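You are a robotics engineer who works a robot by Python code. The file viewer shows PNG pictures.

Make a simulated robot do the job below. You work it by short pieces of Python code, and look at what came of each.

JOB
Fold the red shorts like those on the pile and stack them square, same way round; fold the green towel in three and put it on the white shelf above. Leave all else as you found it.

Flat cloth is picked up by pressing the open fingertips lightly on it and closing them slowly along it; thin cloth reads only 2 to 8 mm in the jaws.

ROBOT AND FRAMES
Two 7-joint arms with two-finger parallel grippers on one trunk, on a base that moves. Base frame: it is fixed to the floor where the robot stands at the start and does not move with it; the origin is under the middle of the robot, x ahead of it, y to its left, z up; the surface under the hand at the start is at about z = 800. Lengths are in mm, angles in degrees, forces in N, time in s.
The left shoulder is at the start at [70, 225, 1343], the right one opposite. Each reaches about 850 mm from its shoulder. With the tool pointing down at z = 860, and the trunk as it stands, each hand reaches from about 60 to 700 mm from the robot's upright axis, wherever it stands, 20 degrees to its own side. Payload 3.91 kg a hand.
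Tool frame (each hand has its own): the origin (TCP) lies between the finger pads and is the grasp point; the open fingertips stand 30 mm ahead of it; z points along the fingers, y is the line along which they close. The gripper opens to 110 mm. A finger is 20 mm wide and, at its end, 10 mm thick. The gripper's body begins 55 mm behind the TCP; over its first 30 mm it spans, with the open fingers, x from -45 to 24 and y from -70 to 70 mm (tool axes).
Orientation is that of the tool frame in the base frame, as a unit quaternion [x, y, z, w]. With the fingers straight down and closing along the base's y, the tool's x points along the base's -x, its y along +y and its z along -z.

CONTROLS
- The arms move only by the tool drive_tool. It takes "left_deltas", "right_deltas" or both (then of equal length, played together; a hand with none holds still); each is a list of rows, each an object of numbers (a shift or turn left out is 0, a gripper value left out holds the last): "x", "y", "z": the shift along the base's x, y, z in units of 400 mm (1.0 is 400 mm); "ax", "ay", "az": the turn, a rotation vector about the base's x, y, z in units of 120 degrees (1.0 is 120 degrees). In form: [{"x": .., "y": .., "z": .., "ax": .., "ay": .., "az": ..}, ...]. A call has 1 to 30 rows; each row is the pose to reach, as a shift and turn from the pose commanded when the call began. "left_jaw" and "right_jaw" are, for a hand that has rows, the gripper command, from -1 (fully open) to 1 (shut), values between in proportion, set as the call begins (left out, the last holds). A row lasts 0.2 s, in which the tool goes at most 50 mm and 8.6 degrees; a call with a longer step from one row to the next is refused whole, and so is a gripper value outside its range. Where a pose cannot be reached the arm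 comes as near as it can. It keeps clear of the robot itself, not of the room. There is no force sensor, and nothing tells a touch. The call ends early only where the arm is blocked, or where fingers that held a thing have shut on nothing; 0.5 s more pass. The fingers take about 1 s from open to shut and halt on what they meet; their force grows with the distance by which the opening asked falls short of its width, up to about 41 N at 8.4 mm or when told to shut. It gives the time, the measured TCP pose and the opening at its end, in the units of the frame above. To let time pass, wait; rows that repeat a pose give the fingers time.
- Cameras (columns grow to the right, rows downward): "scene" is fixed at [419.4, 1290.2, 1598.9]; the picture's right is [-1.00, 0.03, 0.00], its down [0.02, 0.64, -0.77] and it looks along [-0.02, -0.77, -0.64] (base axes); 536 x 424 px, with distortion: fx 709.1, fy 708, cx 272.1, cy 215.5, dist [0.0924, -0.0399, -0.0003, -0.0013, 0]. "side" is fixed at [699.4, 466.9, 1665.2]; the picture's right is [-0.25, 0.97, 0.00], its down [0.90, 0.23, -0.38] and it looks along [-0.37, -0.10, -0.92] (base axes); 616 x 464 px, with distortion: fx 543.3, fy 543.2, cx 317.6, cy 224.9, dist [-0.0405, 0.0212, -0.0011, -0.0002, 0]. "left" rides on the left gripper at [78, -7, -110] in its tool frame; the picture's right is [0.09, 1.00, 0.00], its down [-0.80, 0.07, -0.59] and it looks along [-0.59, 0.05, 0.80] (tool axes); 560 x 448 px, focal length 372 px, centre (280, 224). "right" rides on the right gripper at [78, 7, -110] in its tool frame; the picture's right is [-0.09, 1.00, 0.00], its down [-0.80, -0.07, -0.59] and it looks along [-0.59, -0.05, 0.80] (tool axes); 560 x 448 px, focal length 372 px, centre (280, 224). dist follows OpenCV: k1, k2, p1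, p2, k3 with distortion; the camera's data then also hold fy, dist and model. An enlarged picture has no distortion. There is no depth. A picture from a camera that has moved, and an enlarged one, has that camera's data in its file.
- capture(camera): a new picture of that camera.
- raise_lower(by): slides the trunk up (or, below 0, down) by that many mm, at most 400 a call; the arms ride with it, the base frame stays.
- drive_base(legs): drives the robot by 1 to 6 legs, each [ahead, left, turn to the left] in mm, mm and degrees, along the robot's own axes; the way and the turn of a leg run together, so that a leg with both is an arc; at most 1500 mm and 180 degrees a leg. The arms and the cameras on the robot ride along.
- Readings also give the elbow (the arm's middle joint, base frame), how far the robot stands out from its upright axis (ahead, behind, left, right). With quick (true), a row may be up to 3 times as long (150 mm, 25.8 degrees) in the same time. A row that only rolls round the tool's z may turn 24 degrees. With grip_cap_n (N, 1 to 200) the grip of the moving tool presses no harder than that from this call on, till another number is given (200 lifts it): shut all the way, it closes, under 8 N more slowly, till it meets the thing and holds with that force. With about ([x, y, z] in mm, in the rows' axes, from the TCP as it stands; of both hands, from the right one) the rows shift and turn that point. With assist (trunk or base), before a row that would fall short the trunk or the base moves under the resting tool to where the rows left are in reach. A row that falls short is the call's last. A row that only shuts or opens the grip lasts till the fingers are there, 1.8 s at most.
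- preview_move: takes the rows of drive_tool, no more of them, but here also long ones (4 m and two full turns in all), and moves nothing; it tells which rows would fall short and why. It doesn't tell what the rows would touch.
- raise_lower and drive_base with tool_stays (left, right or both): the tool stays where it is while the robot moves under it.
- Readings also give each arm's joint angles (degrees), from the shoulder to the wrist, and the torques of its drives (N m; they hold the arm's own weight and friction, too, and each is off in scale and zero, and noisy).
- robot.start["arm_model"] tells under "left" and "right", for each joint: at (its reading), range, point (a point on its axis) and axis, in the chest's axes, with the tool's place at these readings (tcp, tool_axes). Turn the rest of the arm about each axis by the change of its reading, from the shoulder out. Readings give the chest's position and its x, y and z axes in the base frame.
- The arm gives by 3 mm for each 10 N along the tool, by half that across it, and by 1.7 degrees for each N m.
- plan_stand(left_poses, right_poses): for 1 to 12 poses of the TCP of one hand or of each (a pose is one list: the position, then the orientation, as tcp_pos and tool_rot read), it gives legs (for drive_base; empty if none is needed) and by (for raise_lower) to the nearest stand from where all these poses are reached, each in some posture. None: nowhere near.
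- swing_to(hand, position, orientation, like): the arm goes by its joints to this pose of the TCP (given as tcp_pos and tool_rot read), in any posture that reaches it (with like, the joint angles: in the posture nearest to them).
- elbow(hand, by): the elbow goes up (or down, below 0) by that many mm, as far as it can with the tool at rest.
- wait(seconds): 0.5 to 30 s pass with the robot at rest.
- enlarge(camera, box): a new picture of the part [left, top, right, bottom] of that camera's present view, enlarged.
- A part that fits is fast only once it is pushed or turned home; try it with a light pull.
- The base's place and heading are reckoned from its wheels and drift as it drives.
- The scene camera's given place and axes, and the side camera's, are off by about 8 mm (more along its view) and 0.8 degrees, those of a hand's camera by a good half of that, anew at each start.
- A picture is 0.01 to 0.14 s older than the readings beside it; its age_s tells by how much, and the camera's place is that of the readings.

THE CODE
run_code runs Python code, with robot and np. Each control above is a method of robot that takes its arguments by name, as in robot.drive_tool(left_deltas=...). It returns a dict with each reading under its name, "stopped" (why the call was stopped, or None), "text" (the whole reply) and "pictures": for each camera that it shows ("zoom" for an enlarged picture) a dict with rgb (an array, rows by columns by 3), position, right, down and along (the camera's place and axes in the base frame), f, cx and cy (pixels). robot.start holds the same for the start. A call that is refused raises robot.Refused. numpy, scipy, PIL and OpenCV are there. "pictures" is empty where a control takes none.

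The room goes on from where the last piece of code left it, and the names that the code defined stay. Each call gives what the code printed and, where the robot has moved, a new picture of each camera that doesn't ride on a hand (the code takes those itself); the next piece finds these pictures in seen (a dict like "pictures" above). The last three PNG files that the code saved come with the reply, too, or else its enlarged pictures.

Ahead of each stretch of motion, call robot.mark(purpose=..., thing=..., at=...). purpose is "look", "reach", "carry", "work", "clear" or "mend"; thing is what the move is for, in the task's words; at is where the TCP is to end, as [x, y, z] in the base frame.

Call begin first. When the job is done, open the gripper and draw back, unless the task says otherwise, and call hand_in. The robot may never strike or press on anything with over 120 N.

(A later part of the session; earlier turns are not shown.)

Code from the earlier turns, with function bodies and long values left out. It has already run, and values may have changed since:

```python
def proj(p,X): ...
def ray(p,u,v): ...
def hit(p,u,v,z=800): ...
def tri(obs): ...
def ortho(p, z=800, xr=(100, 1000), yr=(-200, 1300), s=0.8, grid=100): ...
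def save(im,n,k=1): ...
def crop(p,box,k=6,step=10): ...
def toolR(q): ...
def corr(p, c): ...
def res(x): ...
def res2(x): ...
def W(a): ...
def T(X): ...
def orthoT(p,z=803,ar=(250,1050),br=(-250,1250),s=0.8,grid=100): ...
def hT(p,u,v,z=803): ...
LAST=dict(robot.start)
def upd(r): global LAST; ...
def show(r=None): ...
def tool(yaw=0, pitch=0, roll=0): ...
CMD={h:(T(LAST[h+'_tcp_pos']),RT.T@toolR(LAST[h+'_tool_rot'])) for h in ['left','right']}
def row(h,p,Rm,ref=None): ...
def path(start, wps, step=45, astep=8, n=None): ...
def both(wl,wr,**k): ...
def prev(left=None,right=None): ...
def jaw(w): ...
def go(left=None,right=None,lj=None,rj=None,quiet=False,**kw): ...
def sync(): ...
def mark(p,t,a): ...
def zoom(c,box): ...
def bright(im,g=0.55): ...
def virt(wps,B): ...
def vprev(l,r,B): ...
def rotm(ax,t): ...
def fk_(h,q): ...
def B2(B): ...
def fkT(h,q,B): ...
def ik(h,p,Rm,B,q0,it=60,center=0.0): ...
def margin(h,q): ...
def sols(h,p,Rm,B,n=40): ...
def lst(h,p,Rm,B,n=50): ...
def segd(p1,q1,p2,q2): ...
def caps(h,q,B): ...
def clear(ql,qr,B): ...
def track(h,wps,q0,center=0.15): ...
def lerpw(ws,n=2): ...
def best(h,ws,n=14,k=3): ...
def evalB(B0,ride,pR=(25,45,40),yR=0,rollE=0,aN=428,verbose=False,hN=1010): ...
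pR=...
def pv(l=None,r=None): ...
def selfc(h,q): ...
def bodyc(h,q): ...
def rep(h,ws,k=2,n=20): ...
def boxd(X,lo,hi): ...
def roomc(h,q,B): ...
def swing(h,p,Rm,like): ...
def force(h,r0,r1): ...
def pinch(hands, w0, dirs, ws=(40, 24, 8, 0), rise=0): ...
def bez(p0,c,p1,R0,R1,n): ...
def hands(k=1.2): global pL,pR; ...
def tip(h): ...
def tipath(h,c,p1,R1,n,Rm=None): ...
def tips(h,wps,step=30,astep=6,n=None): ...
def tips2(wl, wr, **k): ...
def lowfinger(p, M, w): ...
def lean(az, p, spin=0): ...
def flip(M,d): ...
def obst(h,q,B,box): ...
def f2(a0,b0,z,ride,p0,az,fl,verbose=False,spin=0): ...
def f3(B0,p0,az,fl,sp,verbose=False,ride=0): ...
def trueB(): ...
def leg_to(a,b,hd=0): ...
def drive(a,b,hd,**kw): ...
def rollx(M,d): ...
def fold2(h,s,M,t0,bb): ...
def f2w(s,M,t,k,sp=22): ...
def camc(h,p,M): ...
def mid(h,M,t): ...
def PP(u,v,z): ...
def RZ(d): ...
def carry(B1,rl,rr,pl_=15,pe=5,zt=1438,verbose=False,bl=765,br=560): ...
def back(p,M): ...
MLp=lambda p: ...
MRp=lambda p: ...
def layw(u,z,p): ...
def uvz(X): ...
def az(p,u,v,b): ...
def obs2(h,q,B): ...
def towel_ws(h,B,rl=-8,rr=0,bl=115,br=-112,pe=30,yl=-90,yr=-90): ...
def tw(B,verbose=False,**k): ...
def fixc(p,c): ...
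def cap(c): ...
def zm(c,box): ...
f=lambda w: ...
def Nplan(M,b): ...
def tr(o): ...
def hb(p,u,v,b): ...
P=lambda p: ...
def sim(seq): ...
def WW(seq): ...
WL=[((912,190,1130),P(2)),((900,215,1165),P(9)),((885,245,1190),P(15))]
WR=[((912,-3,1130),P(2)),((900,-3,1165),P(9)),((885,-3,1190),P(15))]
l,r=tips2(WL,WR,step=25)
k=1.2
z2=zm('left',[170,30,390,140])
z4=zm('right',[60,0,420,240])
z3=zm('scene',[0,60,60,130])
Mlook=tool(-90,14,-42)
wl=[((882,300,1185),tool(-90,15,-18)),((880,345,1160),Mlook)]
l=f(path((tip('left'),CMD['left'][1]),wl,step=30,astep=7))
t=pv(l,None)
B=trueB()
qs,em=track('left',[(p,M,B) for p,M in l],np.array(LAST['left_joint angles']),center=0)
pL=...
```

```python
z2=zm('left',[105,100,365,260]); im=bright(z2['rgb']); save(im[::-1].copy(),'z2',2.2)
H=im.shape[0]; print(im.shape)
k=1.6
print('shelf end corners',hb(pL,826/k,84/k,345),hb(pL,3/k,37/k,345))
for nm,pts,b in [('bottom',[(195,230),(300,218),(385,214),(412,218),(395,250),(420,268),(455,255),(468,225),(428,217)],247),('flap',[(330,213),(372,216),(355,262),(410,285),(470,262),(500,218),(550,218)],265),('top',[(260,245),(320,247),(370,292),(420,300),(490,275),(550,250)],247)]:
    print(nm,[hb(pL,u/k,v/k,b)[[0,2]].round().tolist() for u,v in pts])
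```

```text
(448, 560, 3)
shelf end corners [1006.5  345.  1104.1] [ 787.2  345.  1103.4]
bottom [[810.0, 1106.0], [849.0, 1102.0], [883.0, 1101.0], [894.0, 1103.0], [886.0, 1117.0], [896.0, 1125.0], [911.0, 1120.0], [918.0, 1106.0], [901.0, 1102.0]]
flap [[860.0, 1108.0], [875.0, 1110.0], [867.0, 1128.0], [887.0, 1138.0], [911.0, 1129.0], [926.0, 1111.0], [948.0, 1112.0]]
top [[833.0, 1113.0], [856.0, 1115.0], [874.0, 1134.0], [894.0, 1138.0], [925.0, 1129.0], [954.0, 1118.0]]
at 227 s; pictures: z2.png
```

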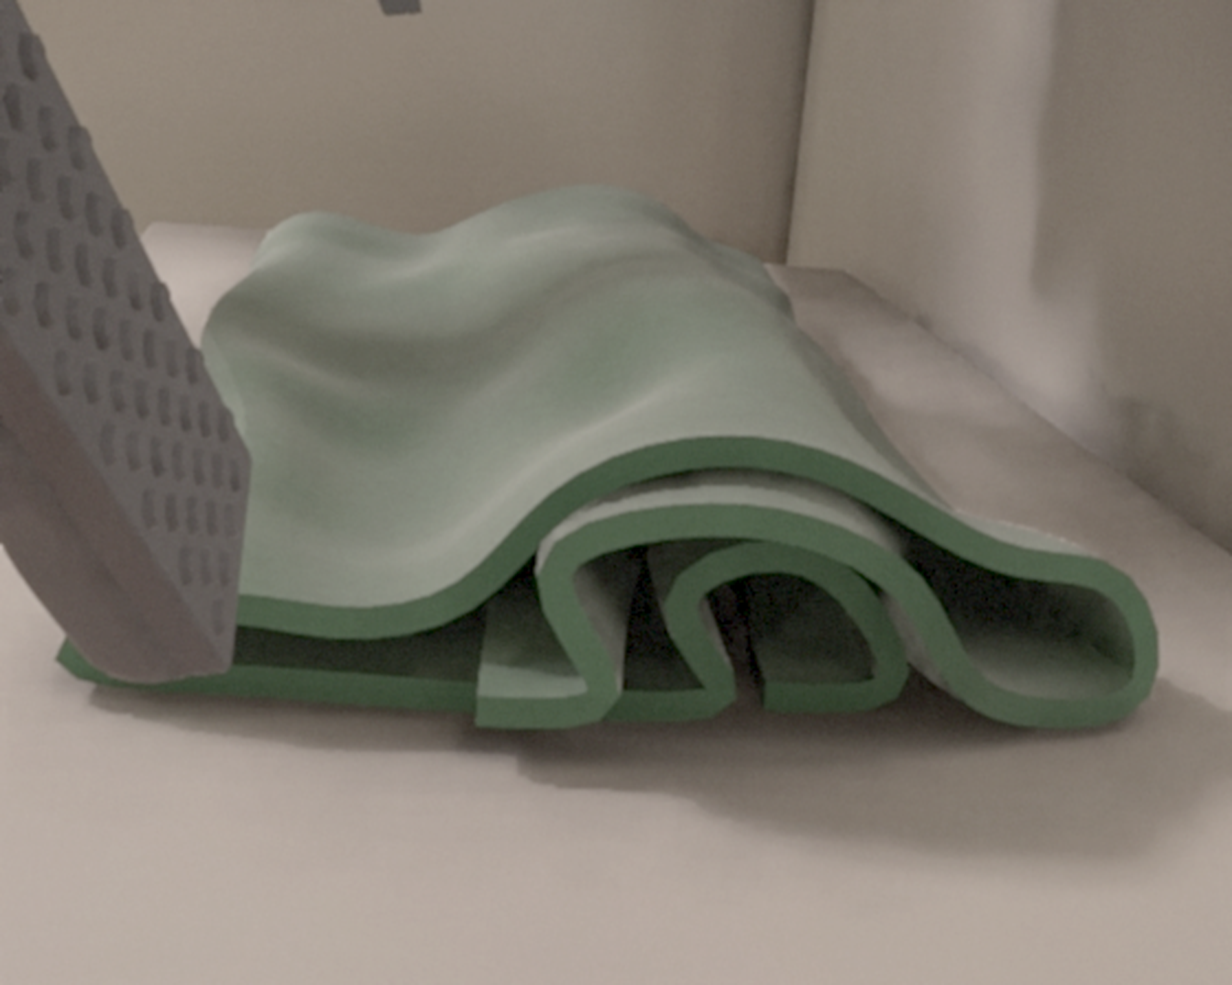

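```python
MP=P(18)
wl=[((866,280,1170),tool(-90,16,-18)),((852,222,1145),MP),((850,215,1122),MP),((850,215,1109),MP)]
wr=[((870,0,1170),P(16)),((854,4,1145),MP),((852,5,1122),MP),((852,5,1111),MP)]
l,r=tips2(wl,wr,step=26,astep=7)
t=pv(l,r); print(len(l),t[:300])
if t.startswith('every'):
    mark('mend','folded green towel: draw the hump out flat',(841,215,1138))
    go(l,r,lj=0,rj=0); print([ (T(LAST[h+'_tcp_pos'])-CMD[h][0]).round(1) for h in ('left','right')])
    hands()
    z3=zm('scene',[0,30,100,150]); save(bright(z3['rgb']),'z3',1.2)
```

```text
9 every row is in reach
!! left err [-3.5 -2.   4.2]
!! right err [-3.6 -0.8  1.7]
left T [ 837.2  213.  1141.7] z [ 0.31  0.   -0.95] y [0.95 0.   0.31] w 39.4 q [33.7, -3.6, -31.0, 81.6, 35.5, -98.1, -94.6] elb [ 478.  353. 1201.]
right T [ 839.1    4.2 1141.2] z [ 0.31 -0.   -0.95] y [ 0.95 -0.    0.31] w 16.2 q [27.6, 1.0, -16.2, 89.5, 22.0, -98.9, 84.6] elb [ 457.  -69. 1183.]
base [233.1 155.7] 0.43 chest z 1440.1 stopped None t 229.5
[array([-3.5, -2. ,  4.2]), array([-3.6, -0.8,  1.7])]
at 230 s; pictures: scene, side, hands.png, z3.png
```

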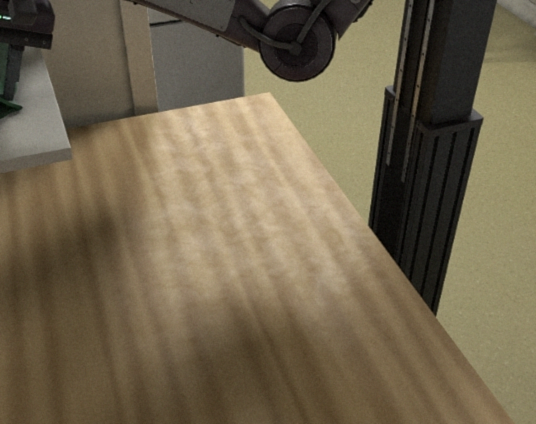

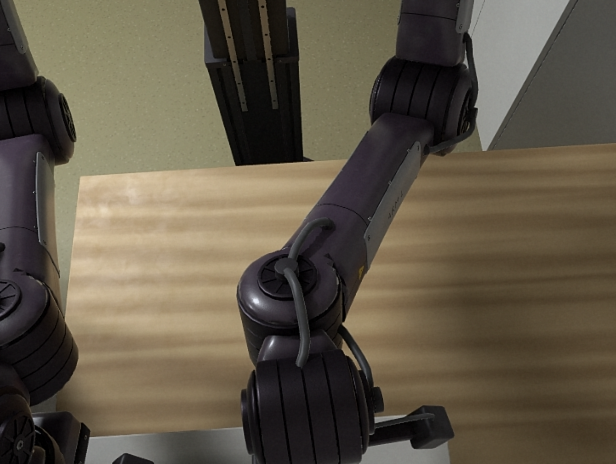

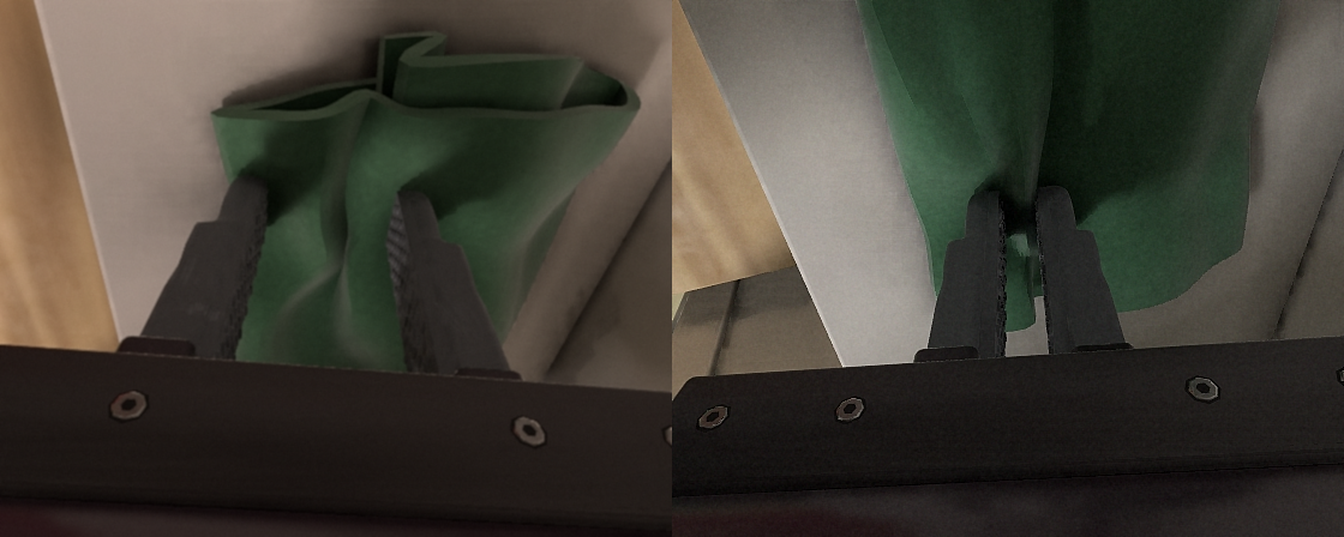

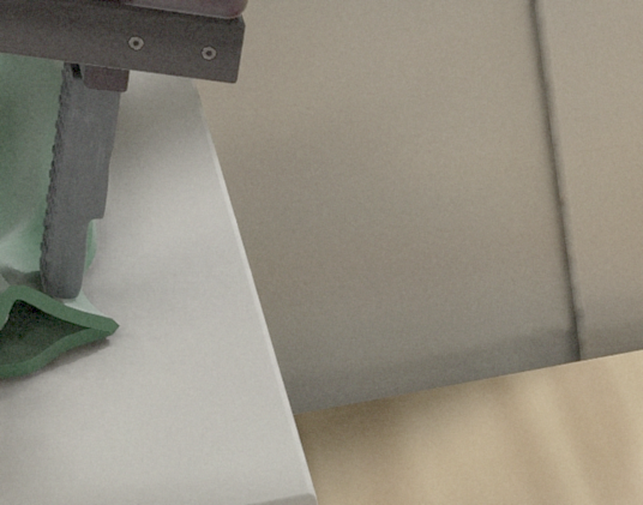

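```python
r_=robot.capture(camera='left'); print({k:v for k,v in r_.items() if 'grip' in k or k=='clock'})
hands()
z3=zm('scene',[0,30,100,150]); save(bright(z3['rgb']),'z3',1.2)
r_=robot.capture(camera='left'); print(r_['text'][:900])
```

```text
{}
taken
at 230 s; pictures: hands.png, z3.png
```

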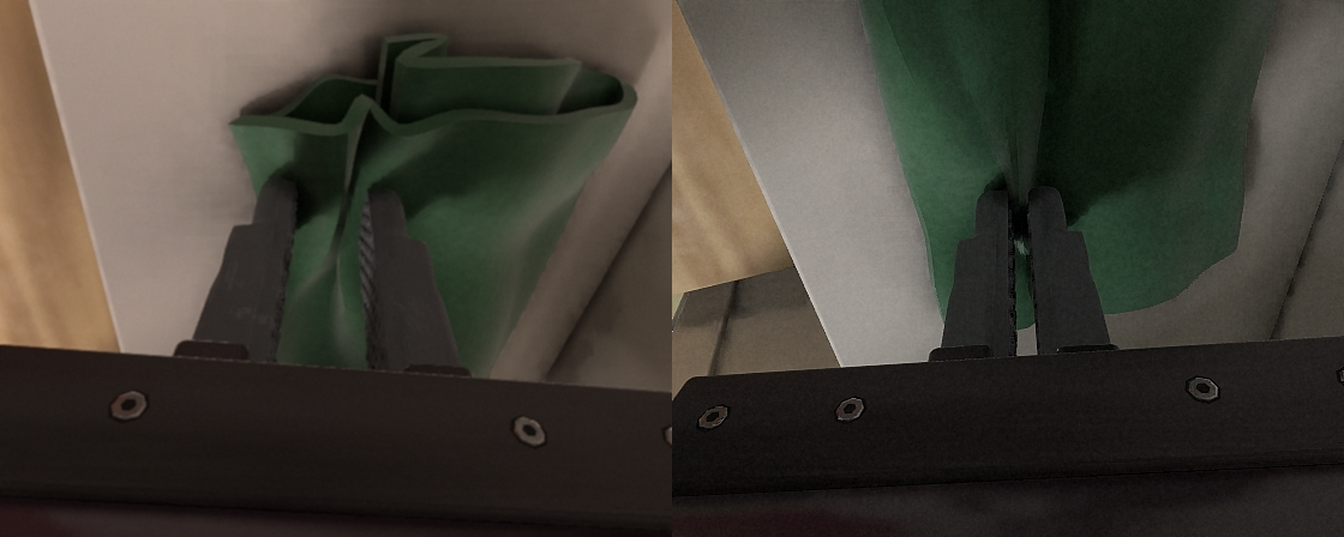

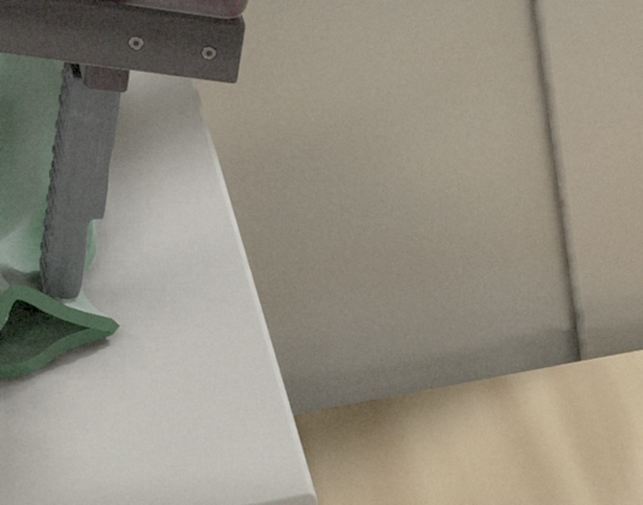

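```python
wl=[((844,215,1108.7),MP),((798,215,1108.7),MP)]
wr=[((846,5,1109.5),MP),((798,5,1108.9),MP)]
l,r=tips2(wl,wr,step=12)
t=pv(l,r); print(len(l),t[:300])
if t.startswith('every'):
    mark('mend','folded green towel: draw the hump out flat',(789,215,1137))
    go(l,r,lj=22,rj=22,grip_cap_n=200); print([ (T(LAST[h+'_tcp_pos'])-CMD[h][0]).round(1) for h in ('left','right')])
    hands(); ps=cap('scene')
    z3=zm('scene',[0,30,110,150]); save(bright(z3['rgb']),'z3',1.6)
```

```text
6 every row is in reach
left T [ 785.9  213.7 1139.6] z [ 0.31 -0.   -0.95] y [ 0.95 -0.    0.31] w 22.1 q [27.7, 2.5, -36.6, 94.4, 36.8, -102.9, -90.7] elb [ 451.  382. 1182.]
right T [ 786.4    4.6 1140.4] z [ 0.31  0.   -0.95] y [0.95 0.   0.31] w 21.4 q [19.4, 5.1, -19.4, 102.4, 23.9, -102.5, 86.4] elb [ 418.  -90. 1164.]
base [233.1 155.7] 0.43 chest z 1440.1 stopped None t 232.0
[array([-2.9, -1.3,  2.4]), array([-2.4, -0.4,  3. ])]
at 233 s; pictures: scene, side, hands.png, z3.png
```

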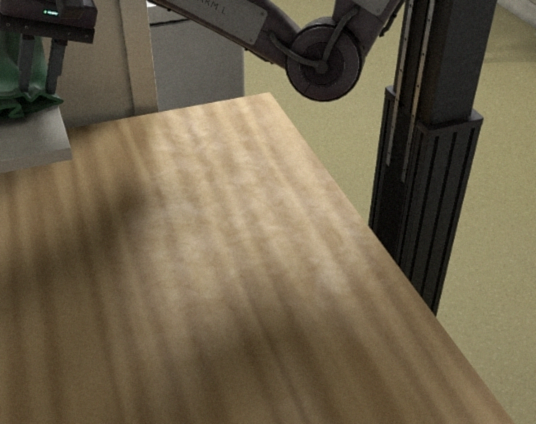

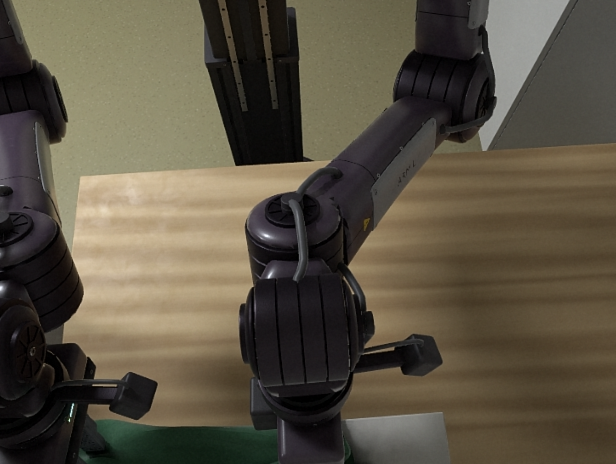

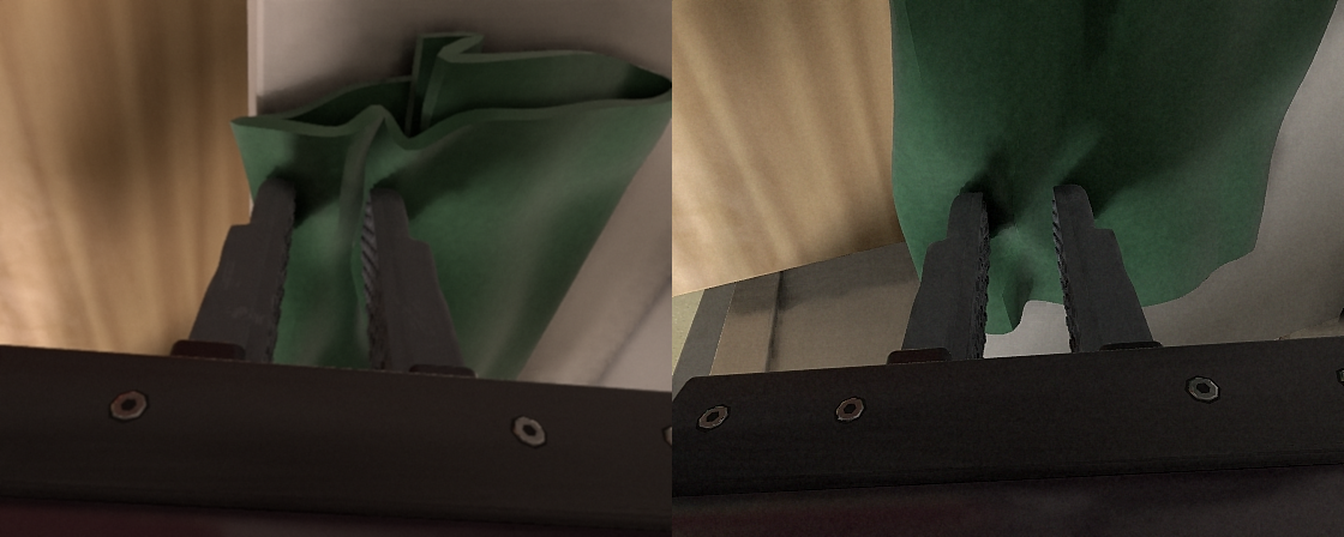

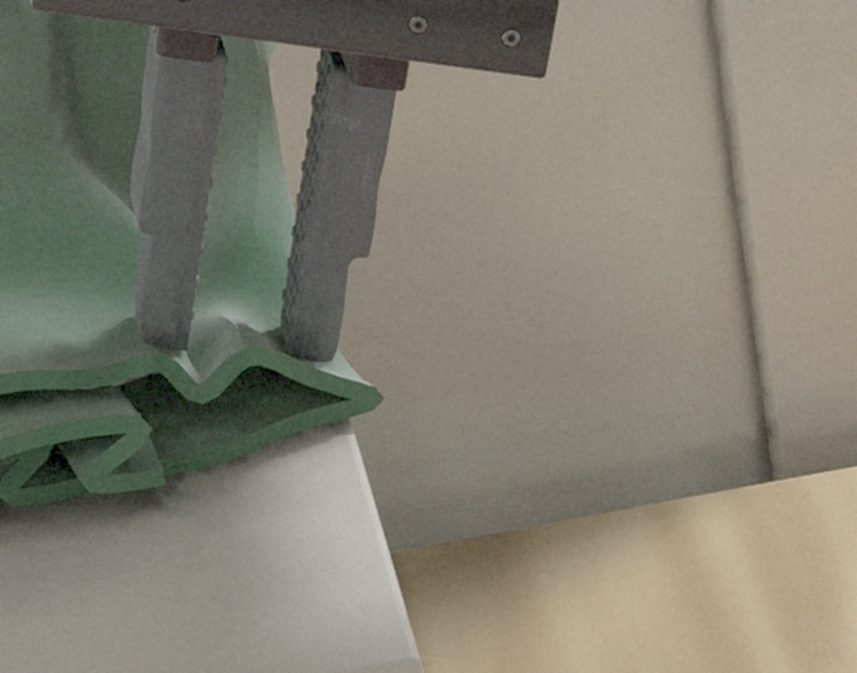

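```python
import time
wl=[((800,215,1135),MP),((830,213,1165),P(16)),((888,210,1168),P(10))]
wr=[((800,5,1135),MP),((830,2,1165),P(16)),((888,-5,1168),P(10))]
l,r=tips2(wl,wr,step=28)
t=pv(l,r); print(len(l),t[:300])
if t.startswith('every'):
    mark('mend','green towel: take its far fold to re-lay it flat',(895,210,1140))
    go(l,r,lj=38,rj=38)
    hands(); ps=cap('scene')
    z3=zm('scene',[0,30,110,150]); save(bright(z3['rgb']),'z3',1.4)
```

```text
6 every row is in reach
left T [ 882.   209.7 1198.2] z [ 0.18 -0.   -0.98] y [ 0.98 -0.01  0.18] w 38.1 q [49.3, -9.4, -24.1, 64.6, 31.2, -105.9, -96.2] elb [ 533.  324. 1262.]
right T [ 881.7   -6.2 1197.1] z [ 0.18  0.   -0.98] y [ 0.98 -0.    0.18] w 37.6 q [43.7, -0.9, -12.8, 74.8, 20.1, -108.5, 82.5] elb [ 522.  -59. 1237.]
base [233.1 155.7] 0.43 chest z 1440.1 stopped None t 235.1
at 235 s; pictures: scene, side, hands.png, z3.png
```

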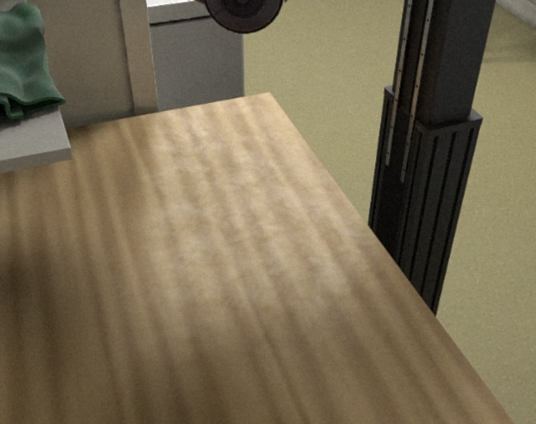

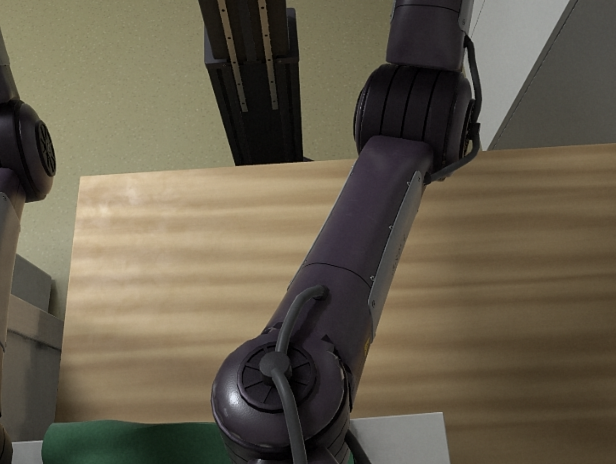

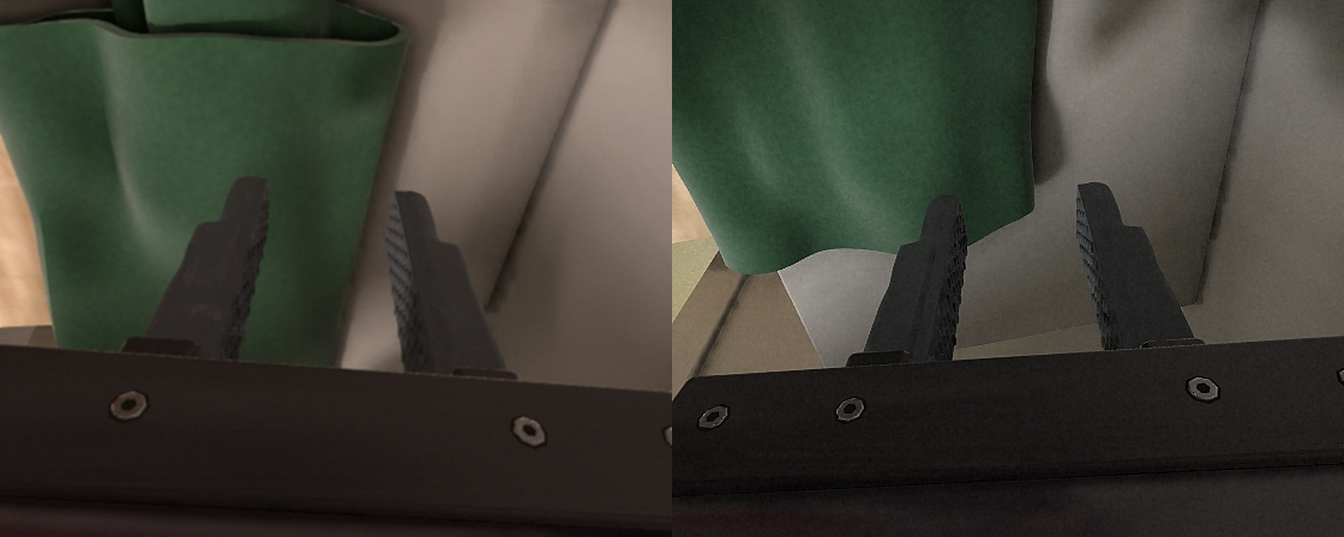

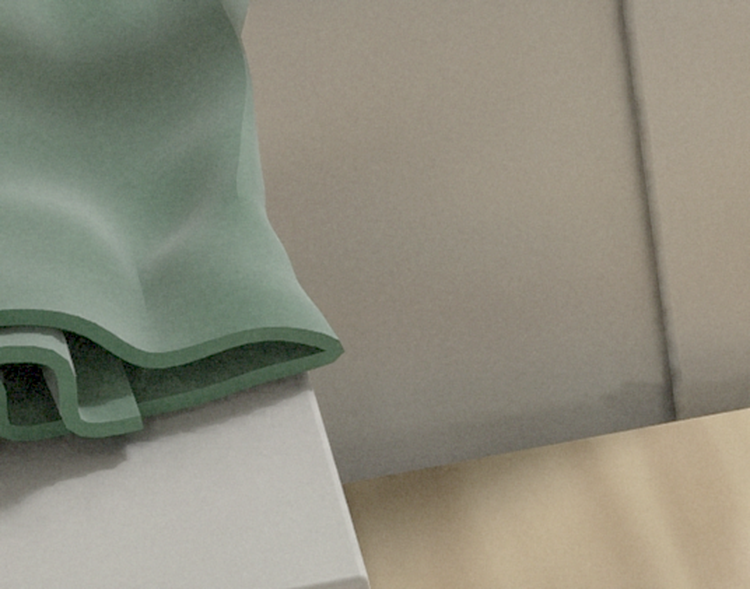

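```python
k=1.2
for z in (1105,1115):
    print(z,'far L',[hT(pL,u/k,v/k,z)[:2].tolist() for u,v in [(406,38),(390,120),(370,190),(350,275),(337,360)]],'R',[hT(pR,(u-672)/k,v/k,z)[:2].tolist() for u,v in [(1036,3),(1031,90),(1030,150),(1033,210)]])
print('right end',[hT(pR,(u-672)/k,v/k,1110)[:2].tolist() for u,v in [(725,268),(830,249),(968,240),(1033,210)]])
z2=zm('left',[190,0,400,240]); save(bright(z2['rgb']),'z2',1.7)
z4=zm('right',[170,0,380,240]); save(bright(z4['rgb']),'z4',1.7)
for a,p in [(895,-4),(895,-6),(895,-8)]:
    l,r=tips2([((a,212,1110),P(p))],[((a,-5,1110),P(p))],step=28); print(a,p,pv(l,r)[:140])
```

```text
1105 far L [[925.9, 249.6], [924.7, 217.2], [920.3, 183.5], [916.1, 132.3], [915.0, 64.3]] R [[910.4, 49.0], [906.5, 17.4], [904.4, -8.8], [904.0, -40.0]]
1115 far L [[922.5, 251.2], [921.4, 220.5], [917.2, 188.6], [913.2, 140.1], [912.2, 75.7]] R [[908.1, 50.1], [904.4, 20.1], [902.4, -4.7], [902.0, -34.3]]
right end [[757.1, -40.2], [805.0, -39.6], [869.5, -47.7], [903.0, -37.1]]
895 -4 every row is in reach
895 -6 every row is in reach
895 -8 every row is in reach
at 235 s; pictures: scene, side, z2.png, z4.png
```

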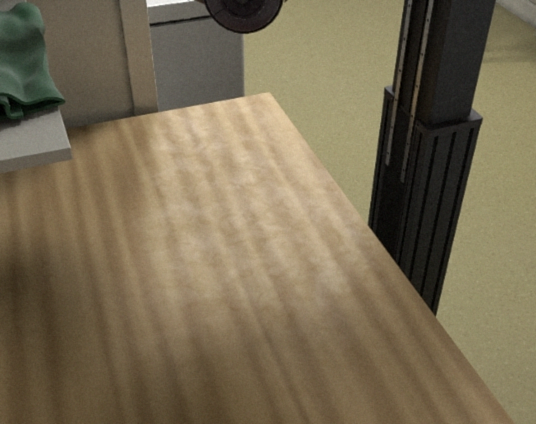

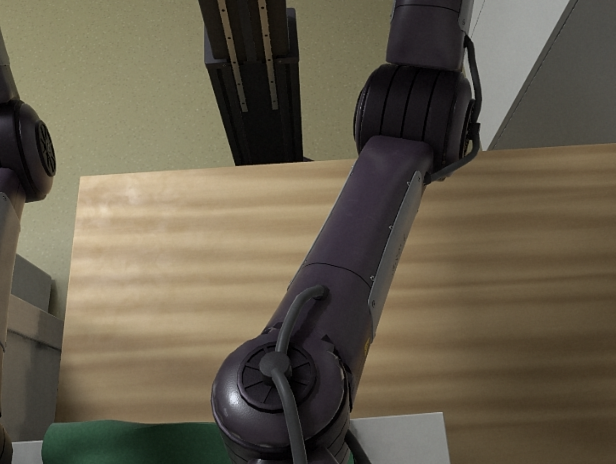

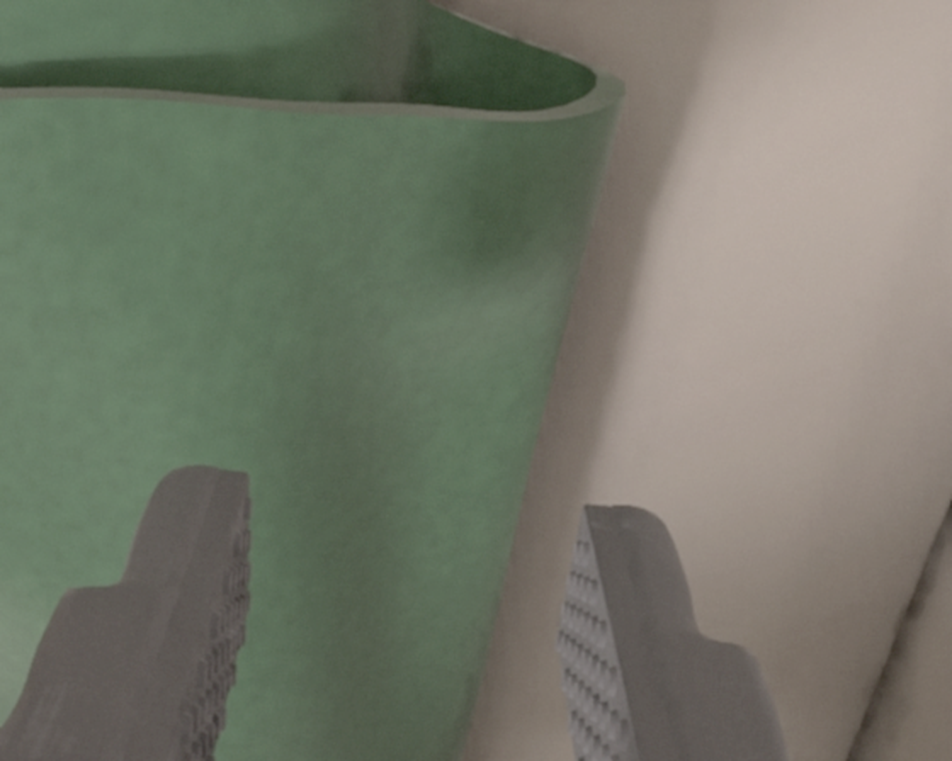

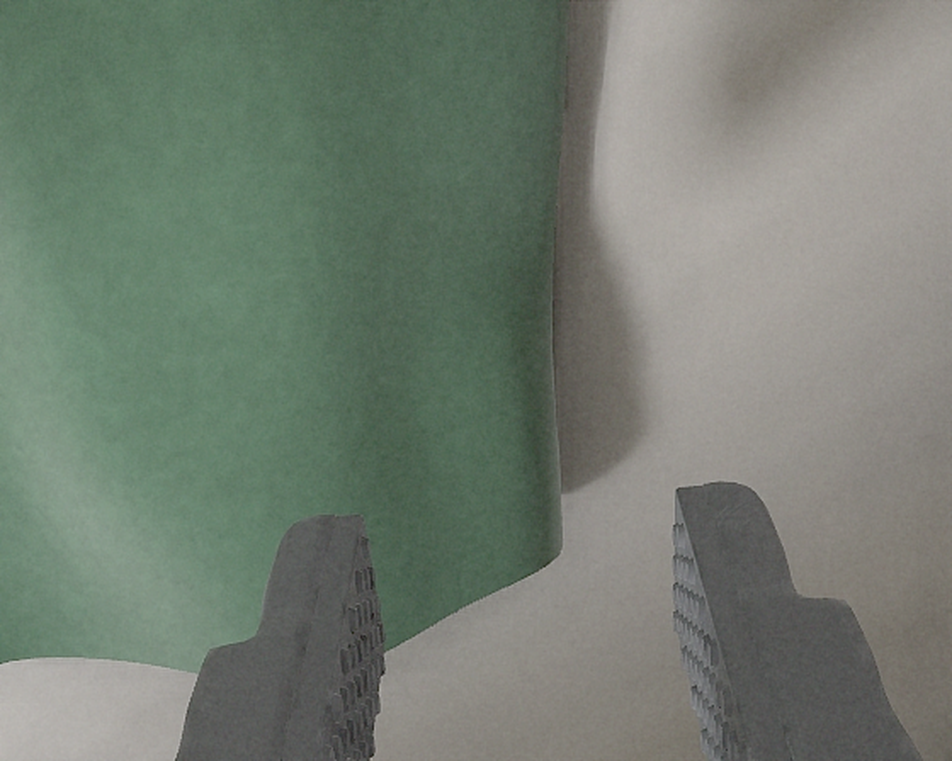

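```python
M3=P(-3)
wl=[((912,220,1140),P(1)),((914,220,1118),M3),((914,220,1109),M3),((914,220,1102.5),M3)]
wr=[((895,-10,1140),P(1)),((895,-10,1120),M3),((895,-10,1111),M3),((895,-10,1105),M3)]
l,r=tips2(wl,wr,step=22)
t=pv(l,r); print(len(l),t[:300])
if t.startswith('every'):
    go(l,r); print([ (T(LAST[h+'_tcp_pos'])-CMD[h][0]).round(1) for h in ('left','right')])
    hands()
```

```text
6 every row is in reach
!! left err [ 1.2 -1.4  5.5]
!! right err [-0.6 -1.1  3.9]
left T [ 916.7  218.6 1138. ] z [-0.05  0.   -1.  ] y [ 1.   -0.   -0.05] w 38.2 q [69.0, -15.9, -5.9, 19.3, 17.9, -91.9, -91.5] elb [ 574.  298. 1356.]
right T [ 896.   -11.1 1138.9] z [-0.05 -0.   -1.  ] y [ 1.   -0.   -0.05] w 37.7 q [52.5, -3.9, -8.5, 49.7, 17.9, -105.5, 81.2] elb [ 549.  -45. 1274.]
base [233.1 155.7] 0.33 chest z 1440.5 stopped None t 236.8
[array([ 1.2, -1.4,  5.5]), array([-0.6, -1.1,  3.9])]
at 237 s; pictures: scene, side, hands.png
```

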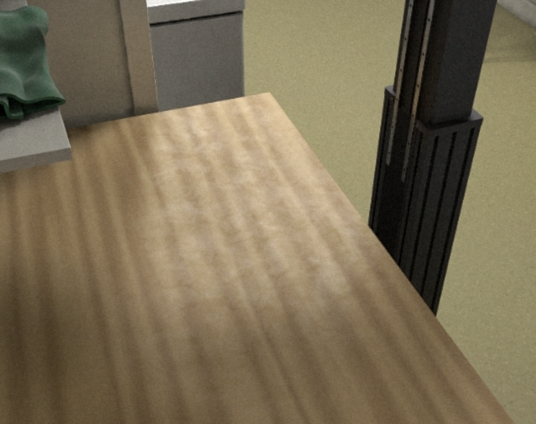

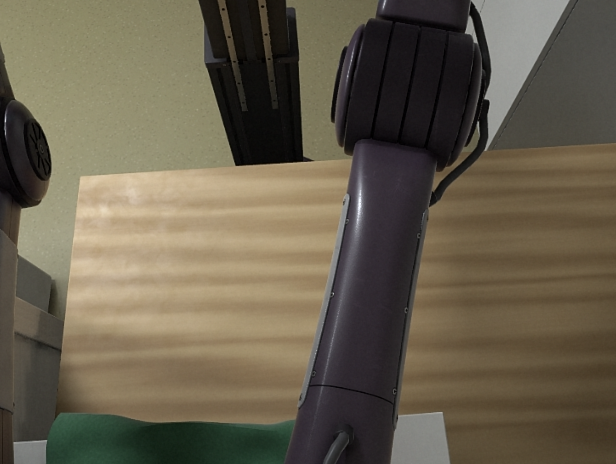

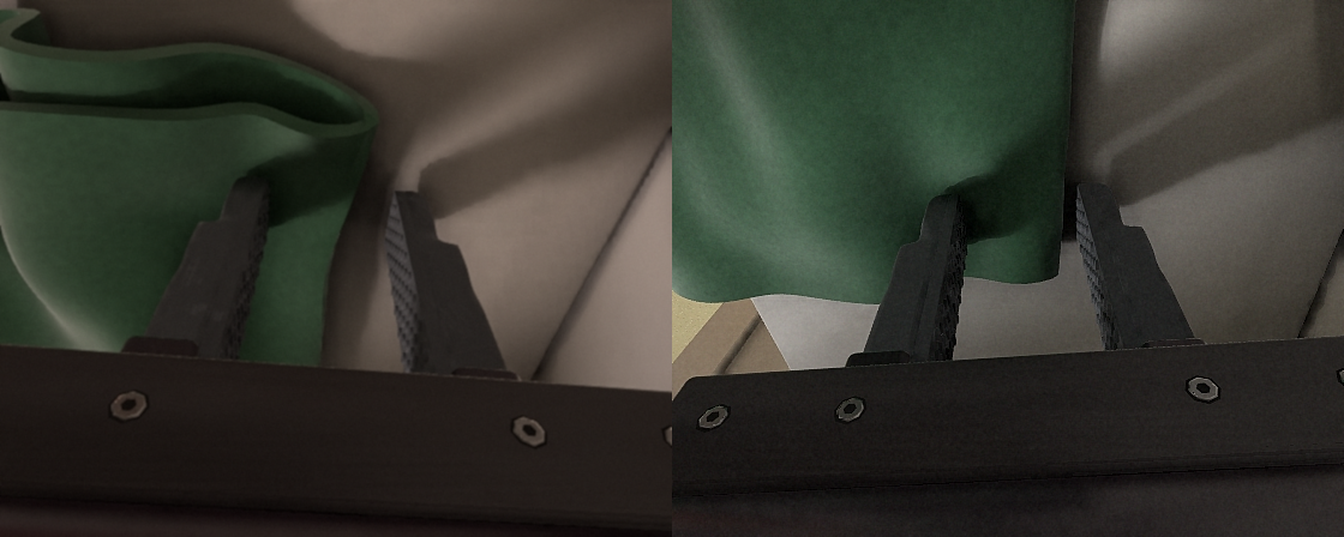

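```python
pinch(['left','right'],38,{'left':[-0.85,0,0.12],'right':[-0.85,0,0.06]},ws=(24,12,0))
hands()
```

```text
!! left err [ 1.6 -1.4  5.2]
24 [(24.0, [911.2, 218.6, 1138.5]), (24.1, [890.2, -10.9, 1139.1])]
!! left err [ 0.6 -1.3  4.9]
!! right err [-0.4 -0.7  4.2]
12 [(11.7, [905.2, 218.7, 1138.9]), (12.9, [885.1, -10.7, 1139.9])]
!! right err [ 1.4 -0.3  5.2]
0 [(4.2, [902.8, 218.5, 1137.8]), (8.2, [883.5, -10.3, 1141.2])]
at 240 s; pictures: scene, side, hands.png
```

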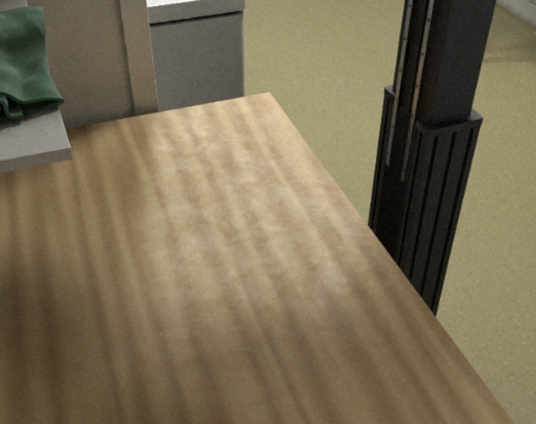

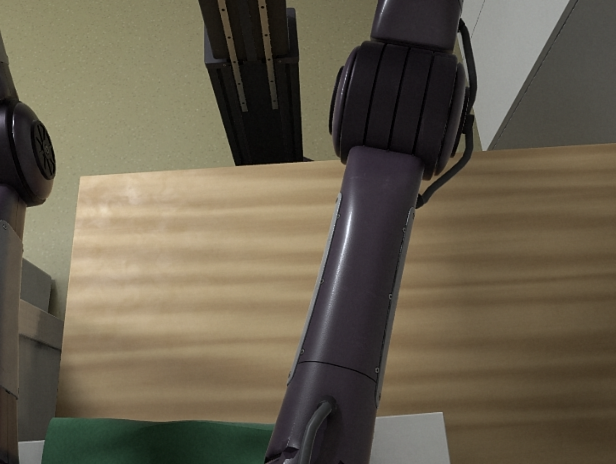

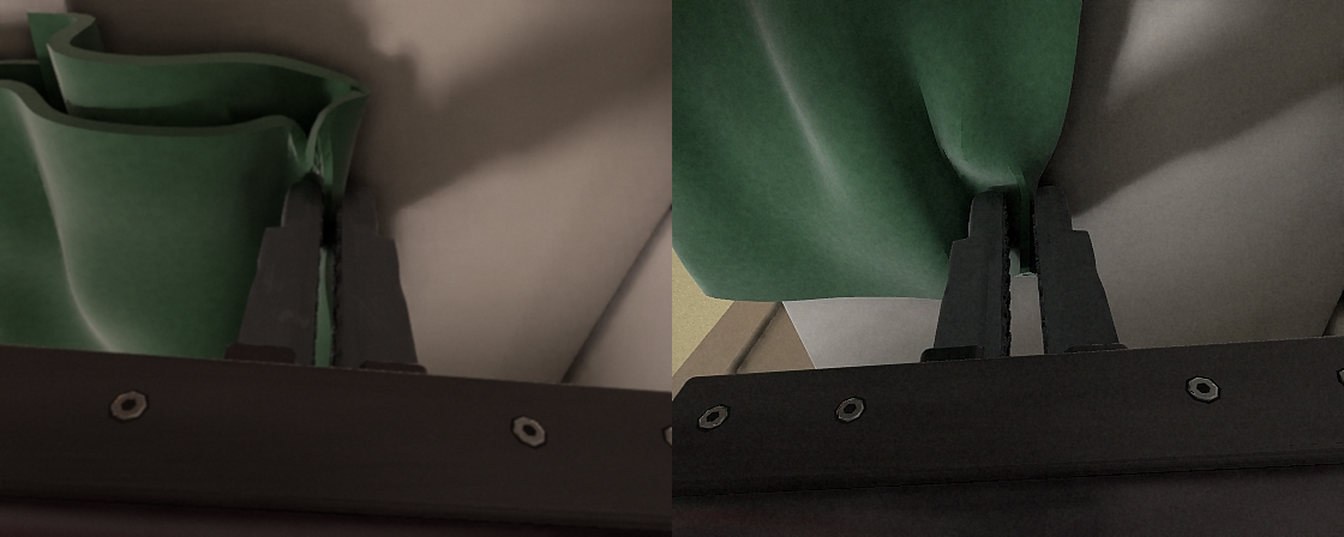

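```python
wl=[((895,220,1150),P(5)),((872,220,1230),P(24)),((850,220,1310),P(44))]
wr=[((880,-10,1150),P(5)),((866,-10,1230),P(24)),((850,-10,1310),P(44))]
l,r=tips2(wl,wr,step=28)
t=pv(l,r); print(len(l),t[:300])
B=trueB()
for h,w in (('left',l),('right',r)):
    qs,em=track(h,[(p,M,B) for p,M in w],np.array(LAST[h+'_joint angles']),center=0)
    print(h,round(em,1),qs[-1].round(),[round(min(obs2(h,q,B)[i] for q in qs)) for i in range(3)])
if t.startswith('every'):
    mark('mend','green towel: let it hang straight',(820,220,1470))
    go(l,r); hands(); ps=cap('scene')
    z3=zm('scene',[0,0,150,160]); save(bright(z3['rgb']),'z3',1.6)
```

```text
10 every row is in reach
left 0.2 [  46.   10.  -43.  104.   45. -103.  -91.] [385, 99, 383]
right 0.0 [  33.    9.  -20.  113.   25. -101.   87.] [74, 99, 345]
left T [ 826.9  220.1 1333.1] z [ 0.69  0.   -0.72] y [ 0.72 -0.    0.69] w 4.1 q [46.9, 10.2, -43.9, 105.3, 43.9, -103.7, -89.5] elb [ 524.  421. 1247.]
right T [ 827.1  -10.8 1332.6] z [ 0.69 -0.   -0.72] y [0.72 0.   0.69] w 7.0 q [33.0, 8.4, -18.0, 113.8, 20.8, -101.6, 89.1] elb [ 479. -107. 1201.]
base [233.1 155.7] 0.43 chest z 1439.6 stopped None t 242.9
at 244 s; pictures: scene, side, hands.png, z3.png
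```

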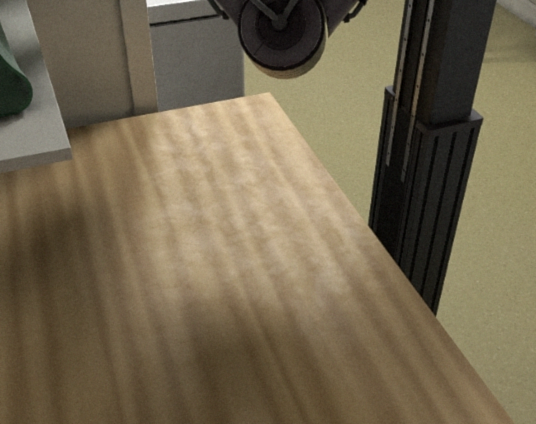

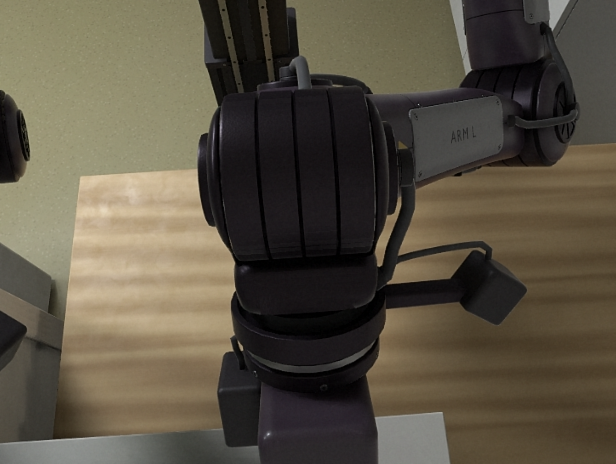

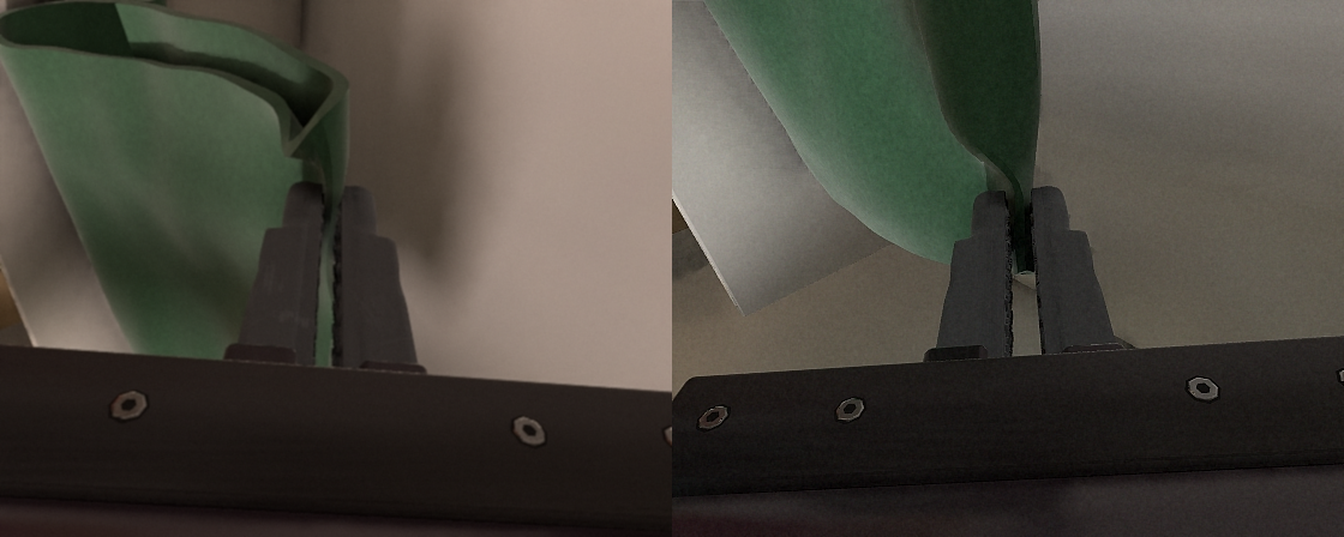

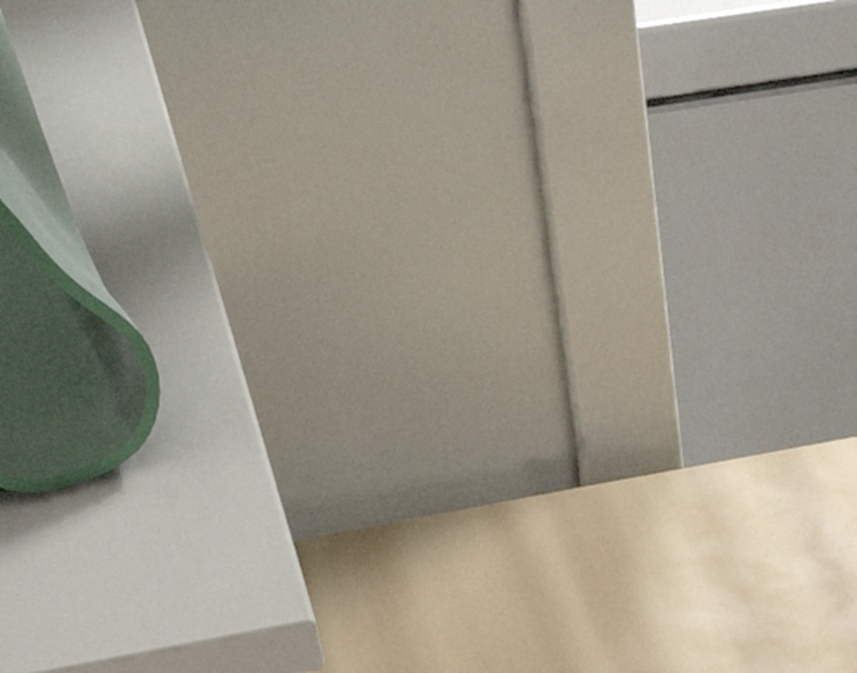

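```python
z2=zm('left',[0,0,320,200]); save(bright(z2['rgb']),'z2',2)
z4=zm('right',[190,90,390,280]); save(bright(z4['rgb']),'z4',1.6)
print('loop',[hb(z3,u/1.6,v/1.6,250).tolist() for u,v in [(3,205),(100,303),(158,390),(115,470),(30,490),(3,487)]])
```

```text
loop [[831.0, 250.0, 1193.8], [811.5, 250.0, 1158.8], [801.0, 250.0, 1127.3], [818.7, 250.0, 1102.7], [844.2, 250.0, 1101.0], [851.5, 250.0, 1103.6]]
at 245 s; pictures: z2.png, z4.png
```

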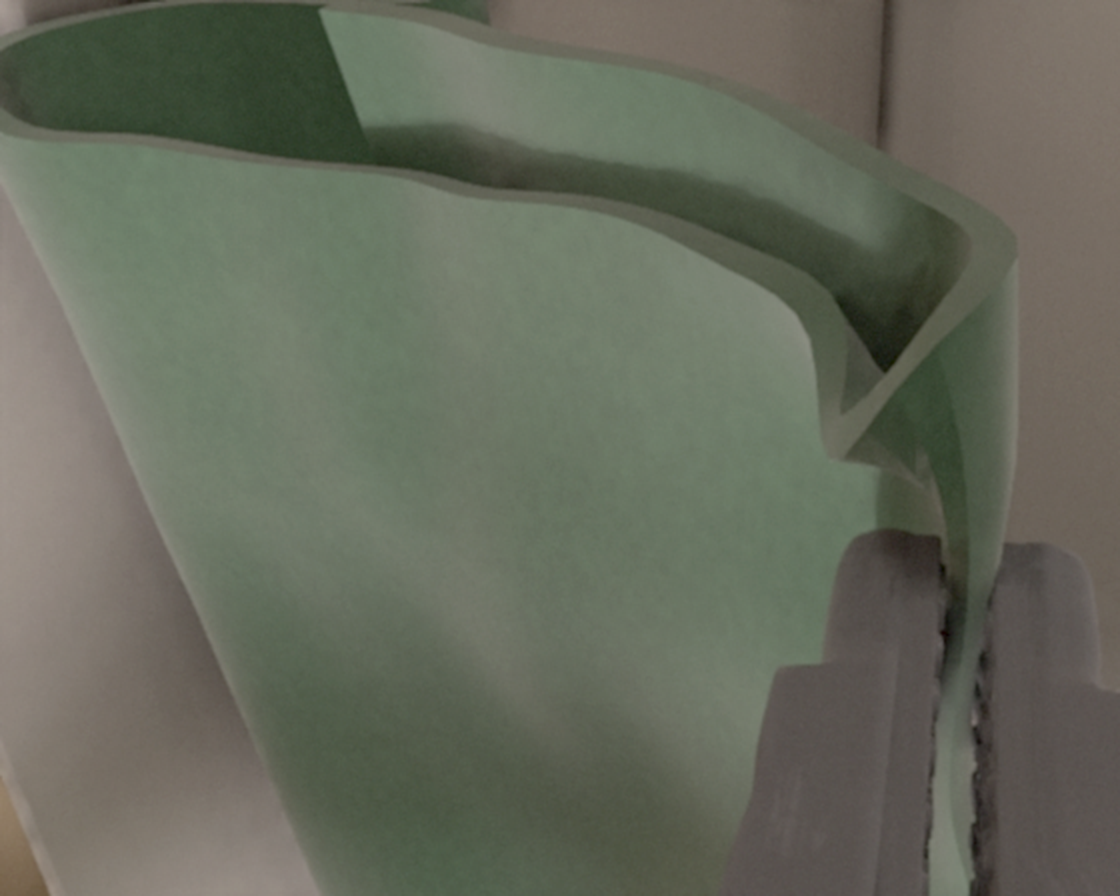

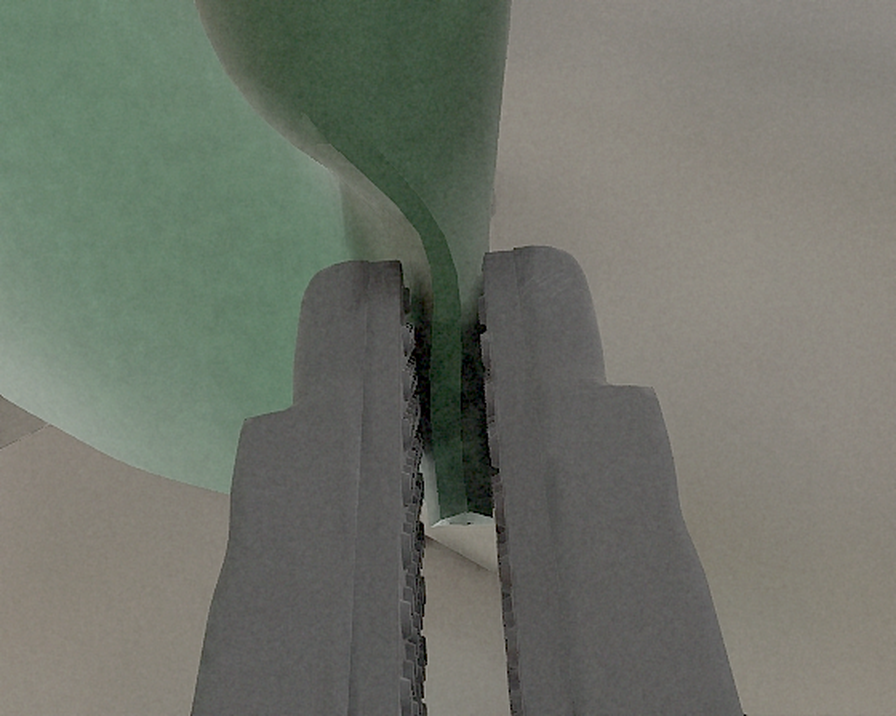

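```python
k=1.2
pts=[(705,3),(750,75),(800,155),(850,215),(900,247),(948,262)]
for z in (1105,1127,1150): print(z,[hT(pR,(u-672)/k,v/k,z)[:2].round().tolist() for u,v in pts])
print('b=-42',[hb(pR,(u-672)/k,v/k,-42)[[0,2]].round().tolist() for u,v in pts])
ptsL=[(3,50),(40,140),(85,245),(135,350)]
for z in (1127,1150): print('L',z,[hT(pL,u/k,v/k,z)[:2].round().tolist() for u,v in ptsL])
ps=cap('scene'); z3=zm('scene',[0,0,70,130]); save(bright(z3['rgb']),'z3',1.8)
z4=zm('right',[0,0,300,300]); save(bright(z4['rgb']),'z4',1.8)
pts=[(3,45),(8,58),(20,72),(32,90)]
print('scene sil',[[hT(ps,u,v,z)[:2].round().tolist() for z in (1127,1150,1180)] for u,v in [(0,23),(8,45),(18,66)]])
```

```text
1105 [[830.0, 51.0], [837.0, 15.0], [847.0, -37.0], [866.0, -91.0], [898.0, -137.0], [941.0, -176.0]]
1127 [[824.0, 52.0], [831.0, 18.0], [841.0, -30.0], [858.0, -80.0], [888.0, -122.0], [928.0, -159.0]]
1150 [[819.0, 54.0], [825.0, 22.0], [834.0, -22.0], [850.0, -68.0], [877.0, -107.0], [914.0, -141.0]]
b=-42 [[1307.0, -954.0], [924.0, 766.0], [851.0, 1091.0], [832.0, 1200.0], [833.0, 1247.0], [840.0, 1274.0]]
L 1127 [[808.0, 233.0], [812.0, 188.0], [818.0, 118.0], [832.0, 12.0]]
L 1150 [[804.0, 238.0], [807.0, 197.0], [814.0, 132.0], [826.0, 36.0]]
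scene sil [[[820.0, 34.0], [819.0, 86.0], [818.0, 154.0]], [[816.0, 108.0], [816.0, 156.0], [815.0, 219.0]], [[810.0, 174.0], [810.0, 219.0], [810.0, 277.0]]]
at 245 s; pictures: z3.png, z4.png
```

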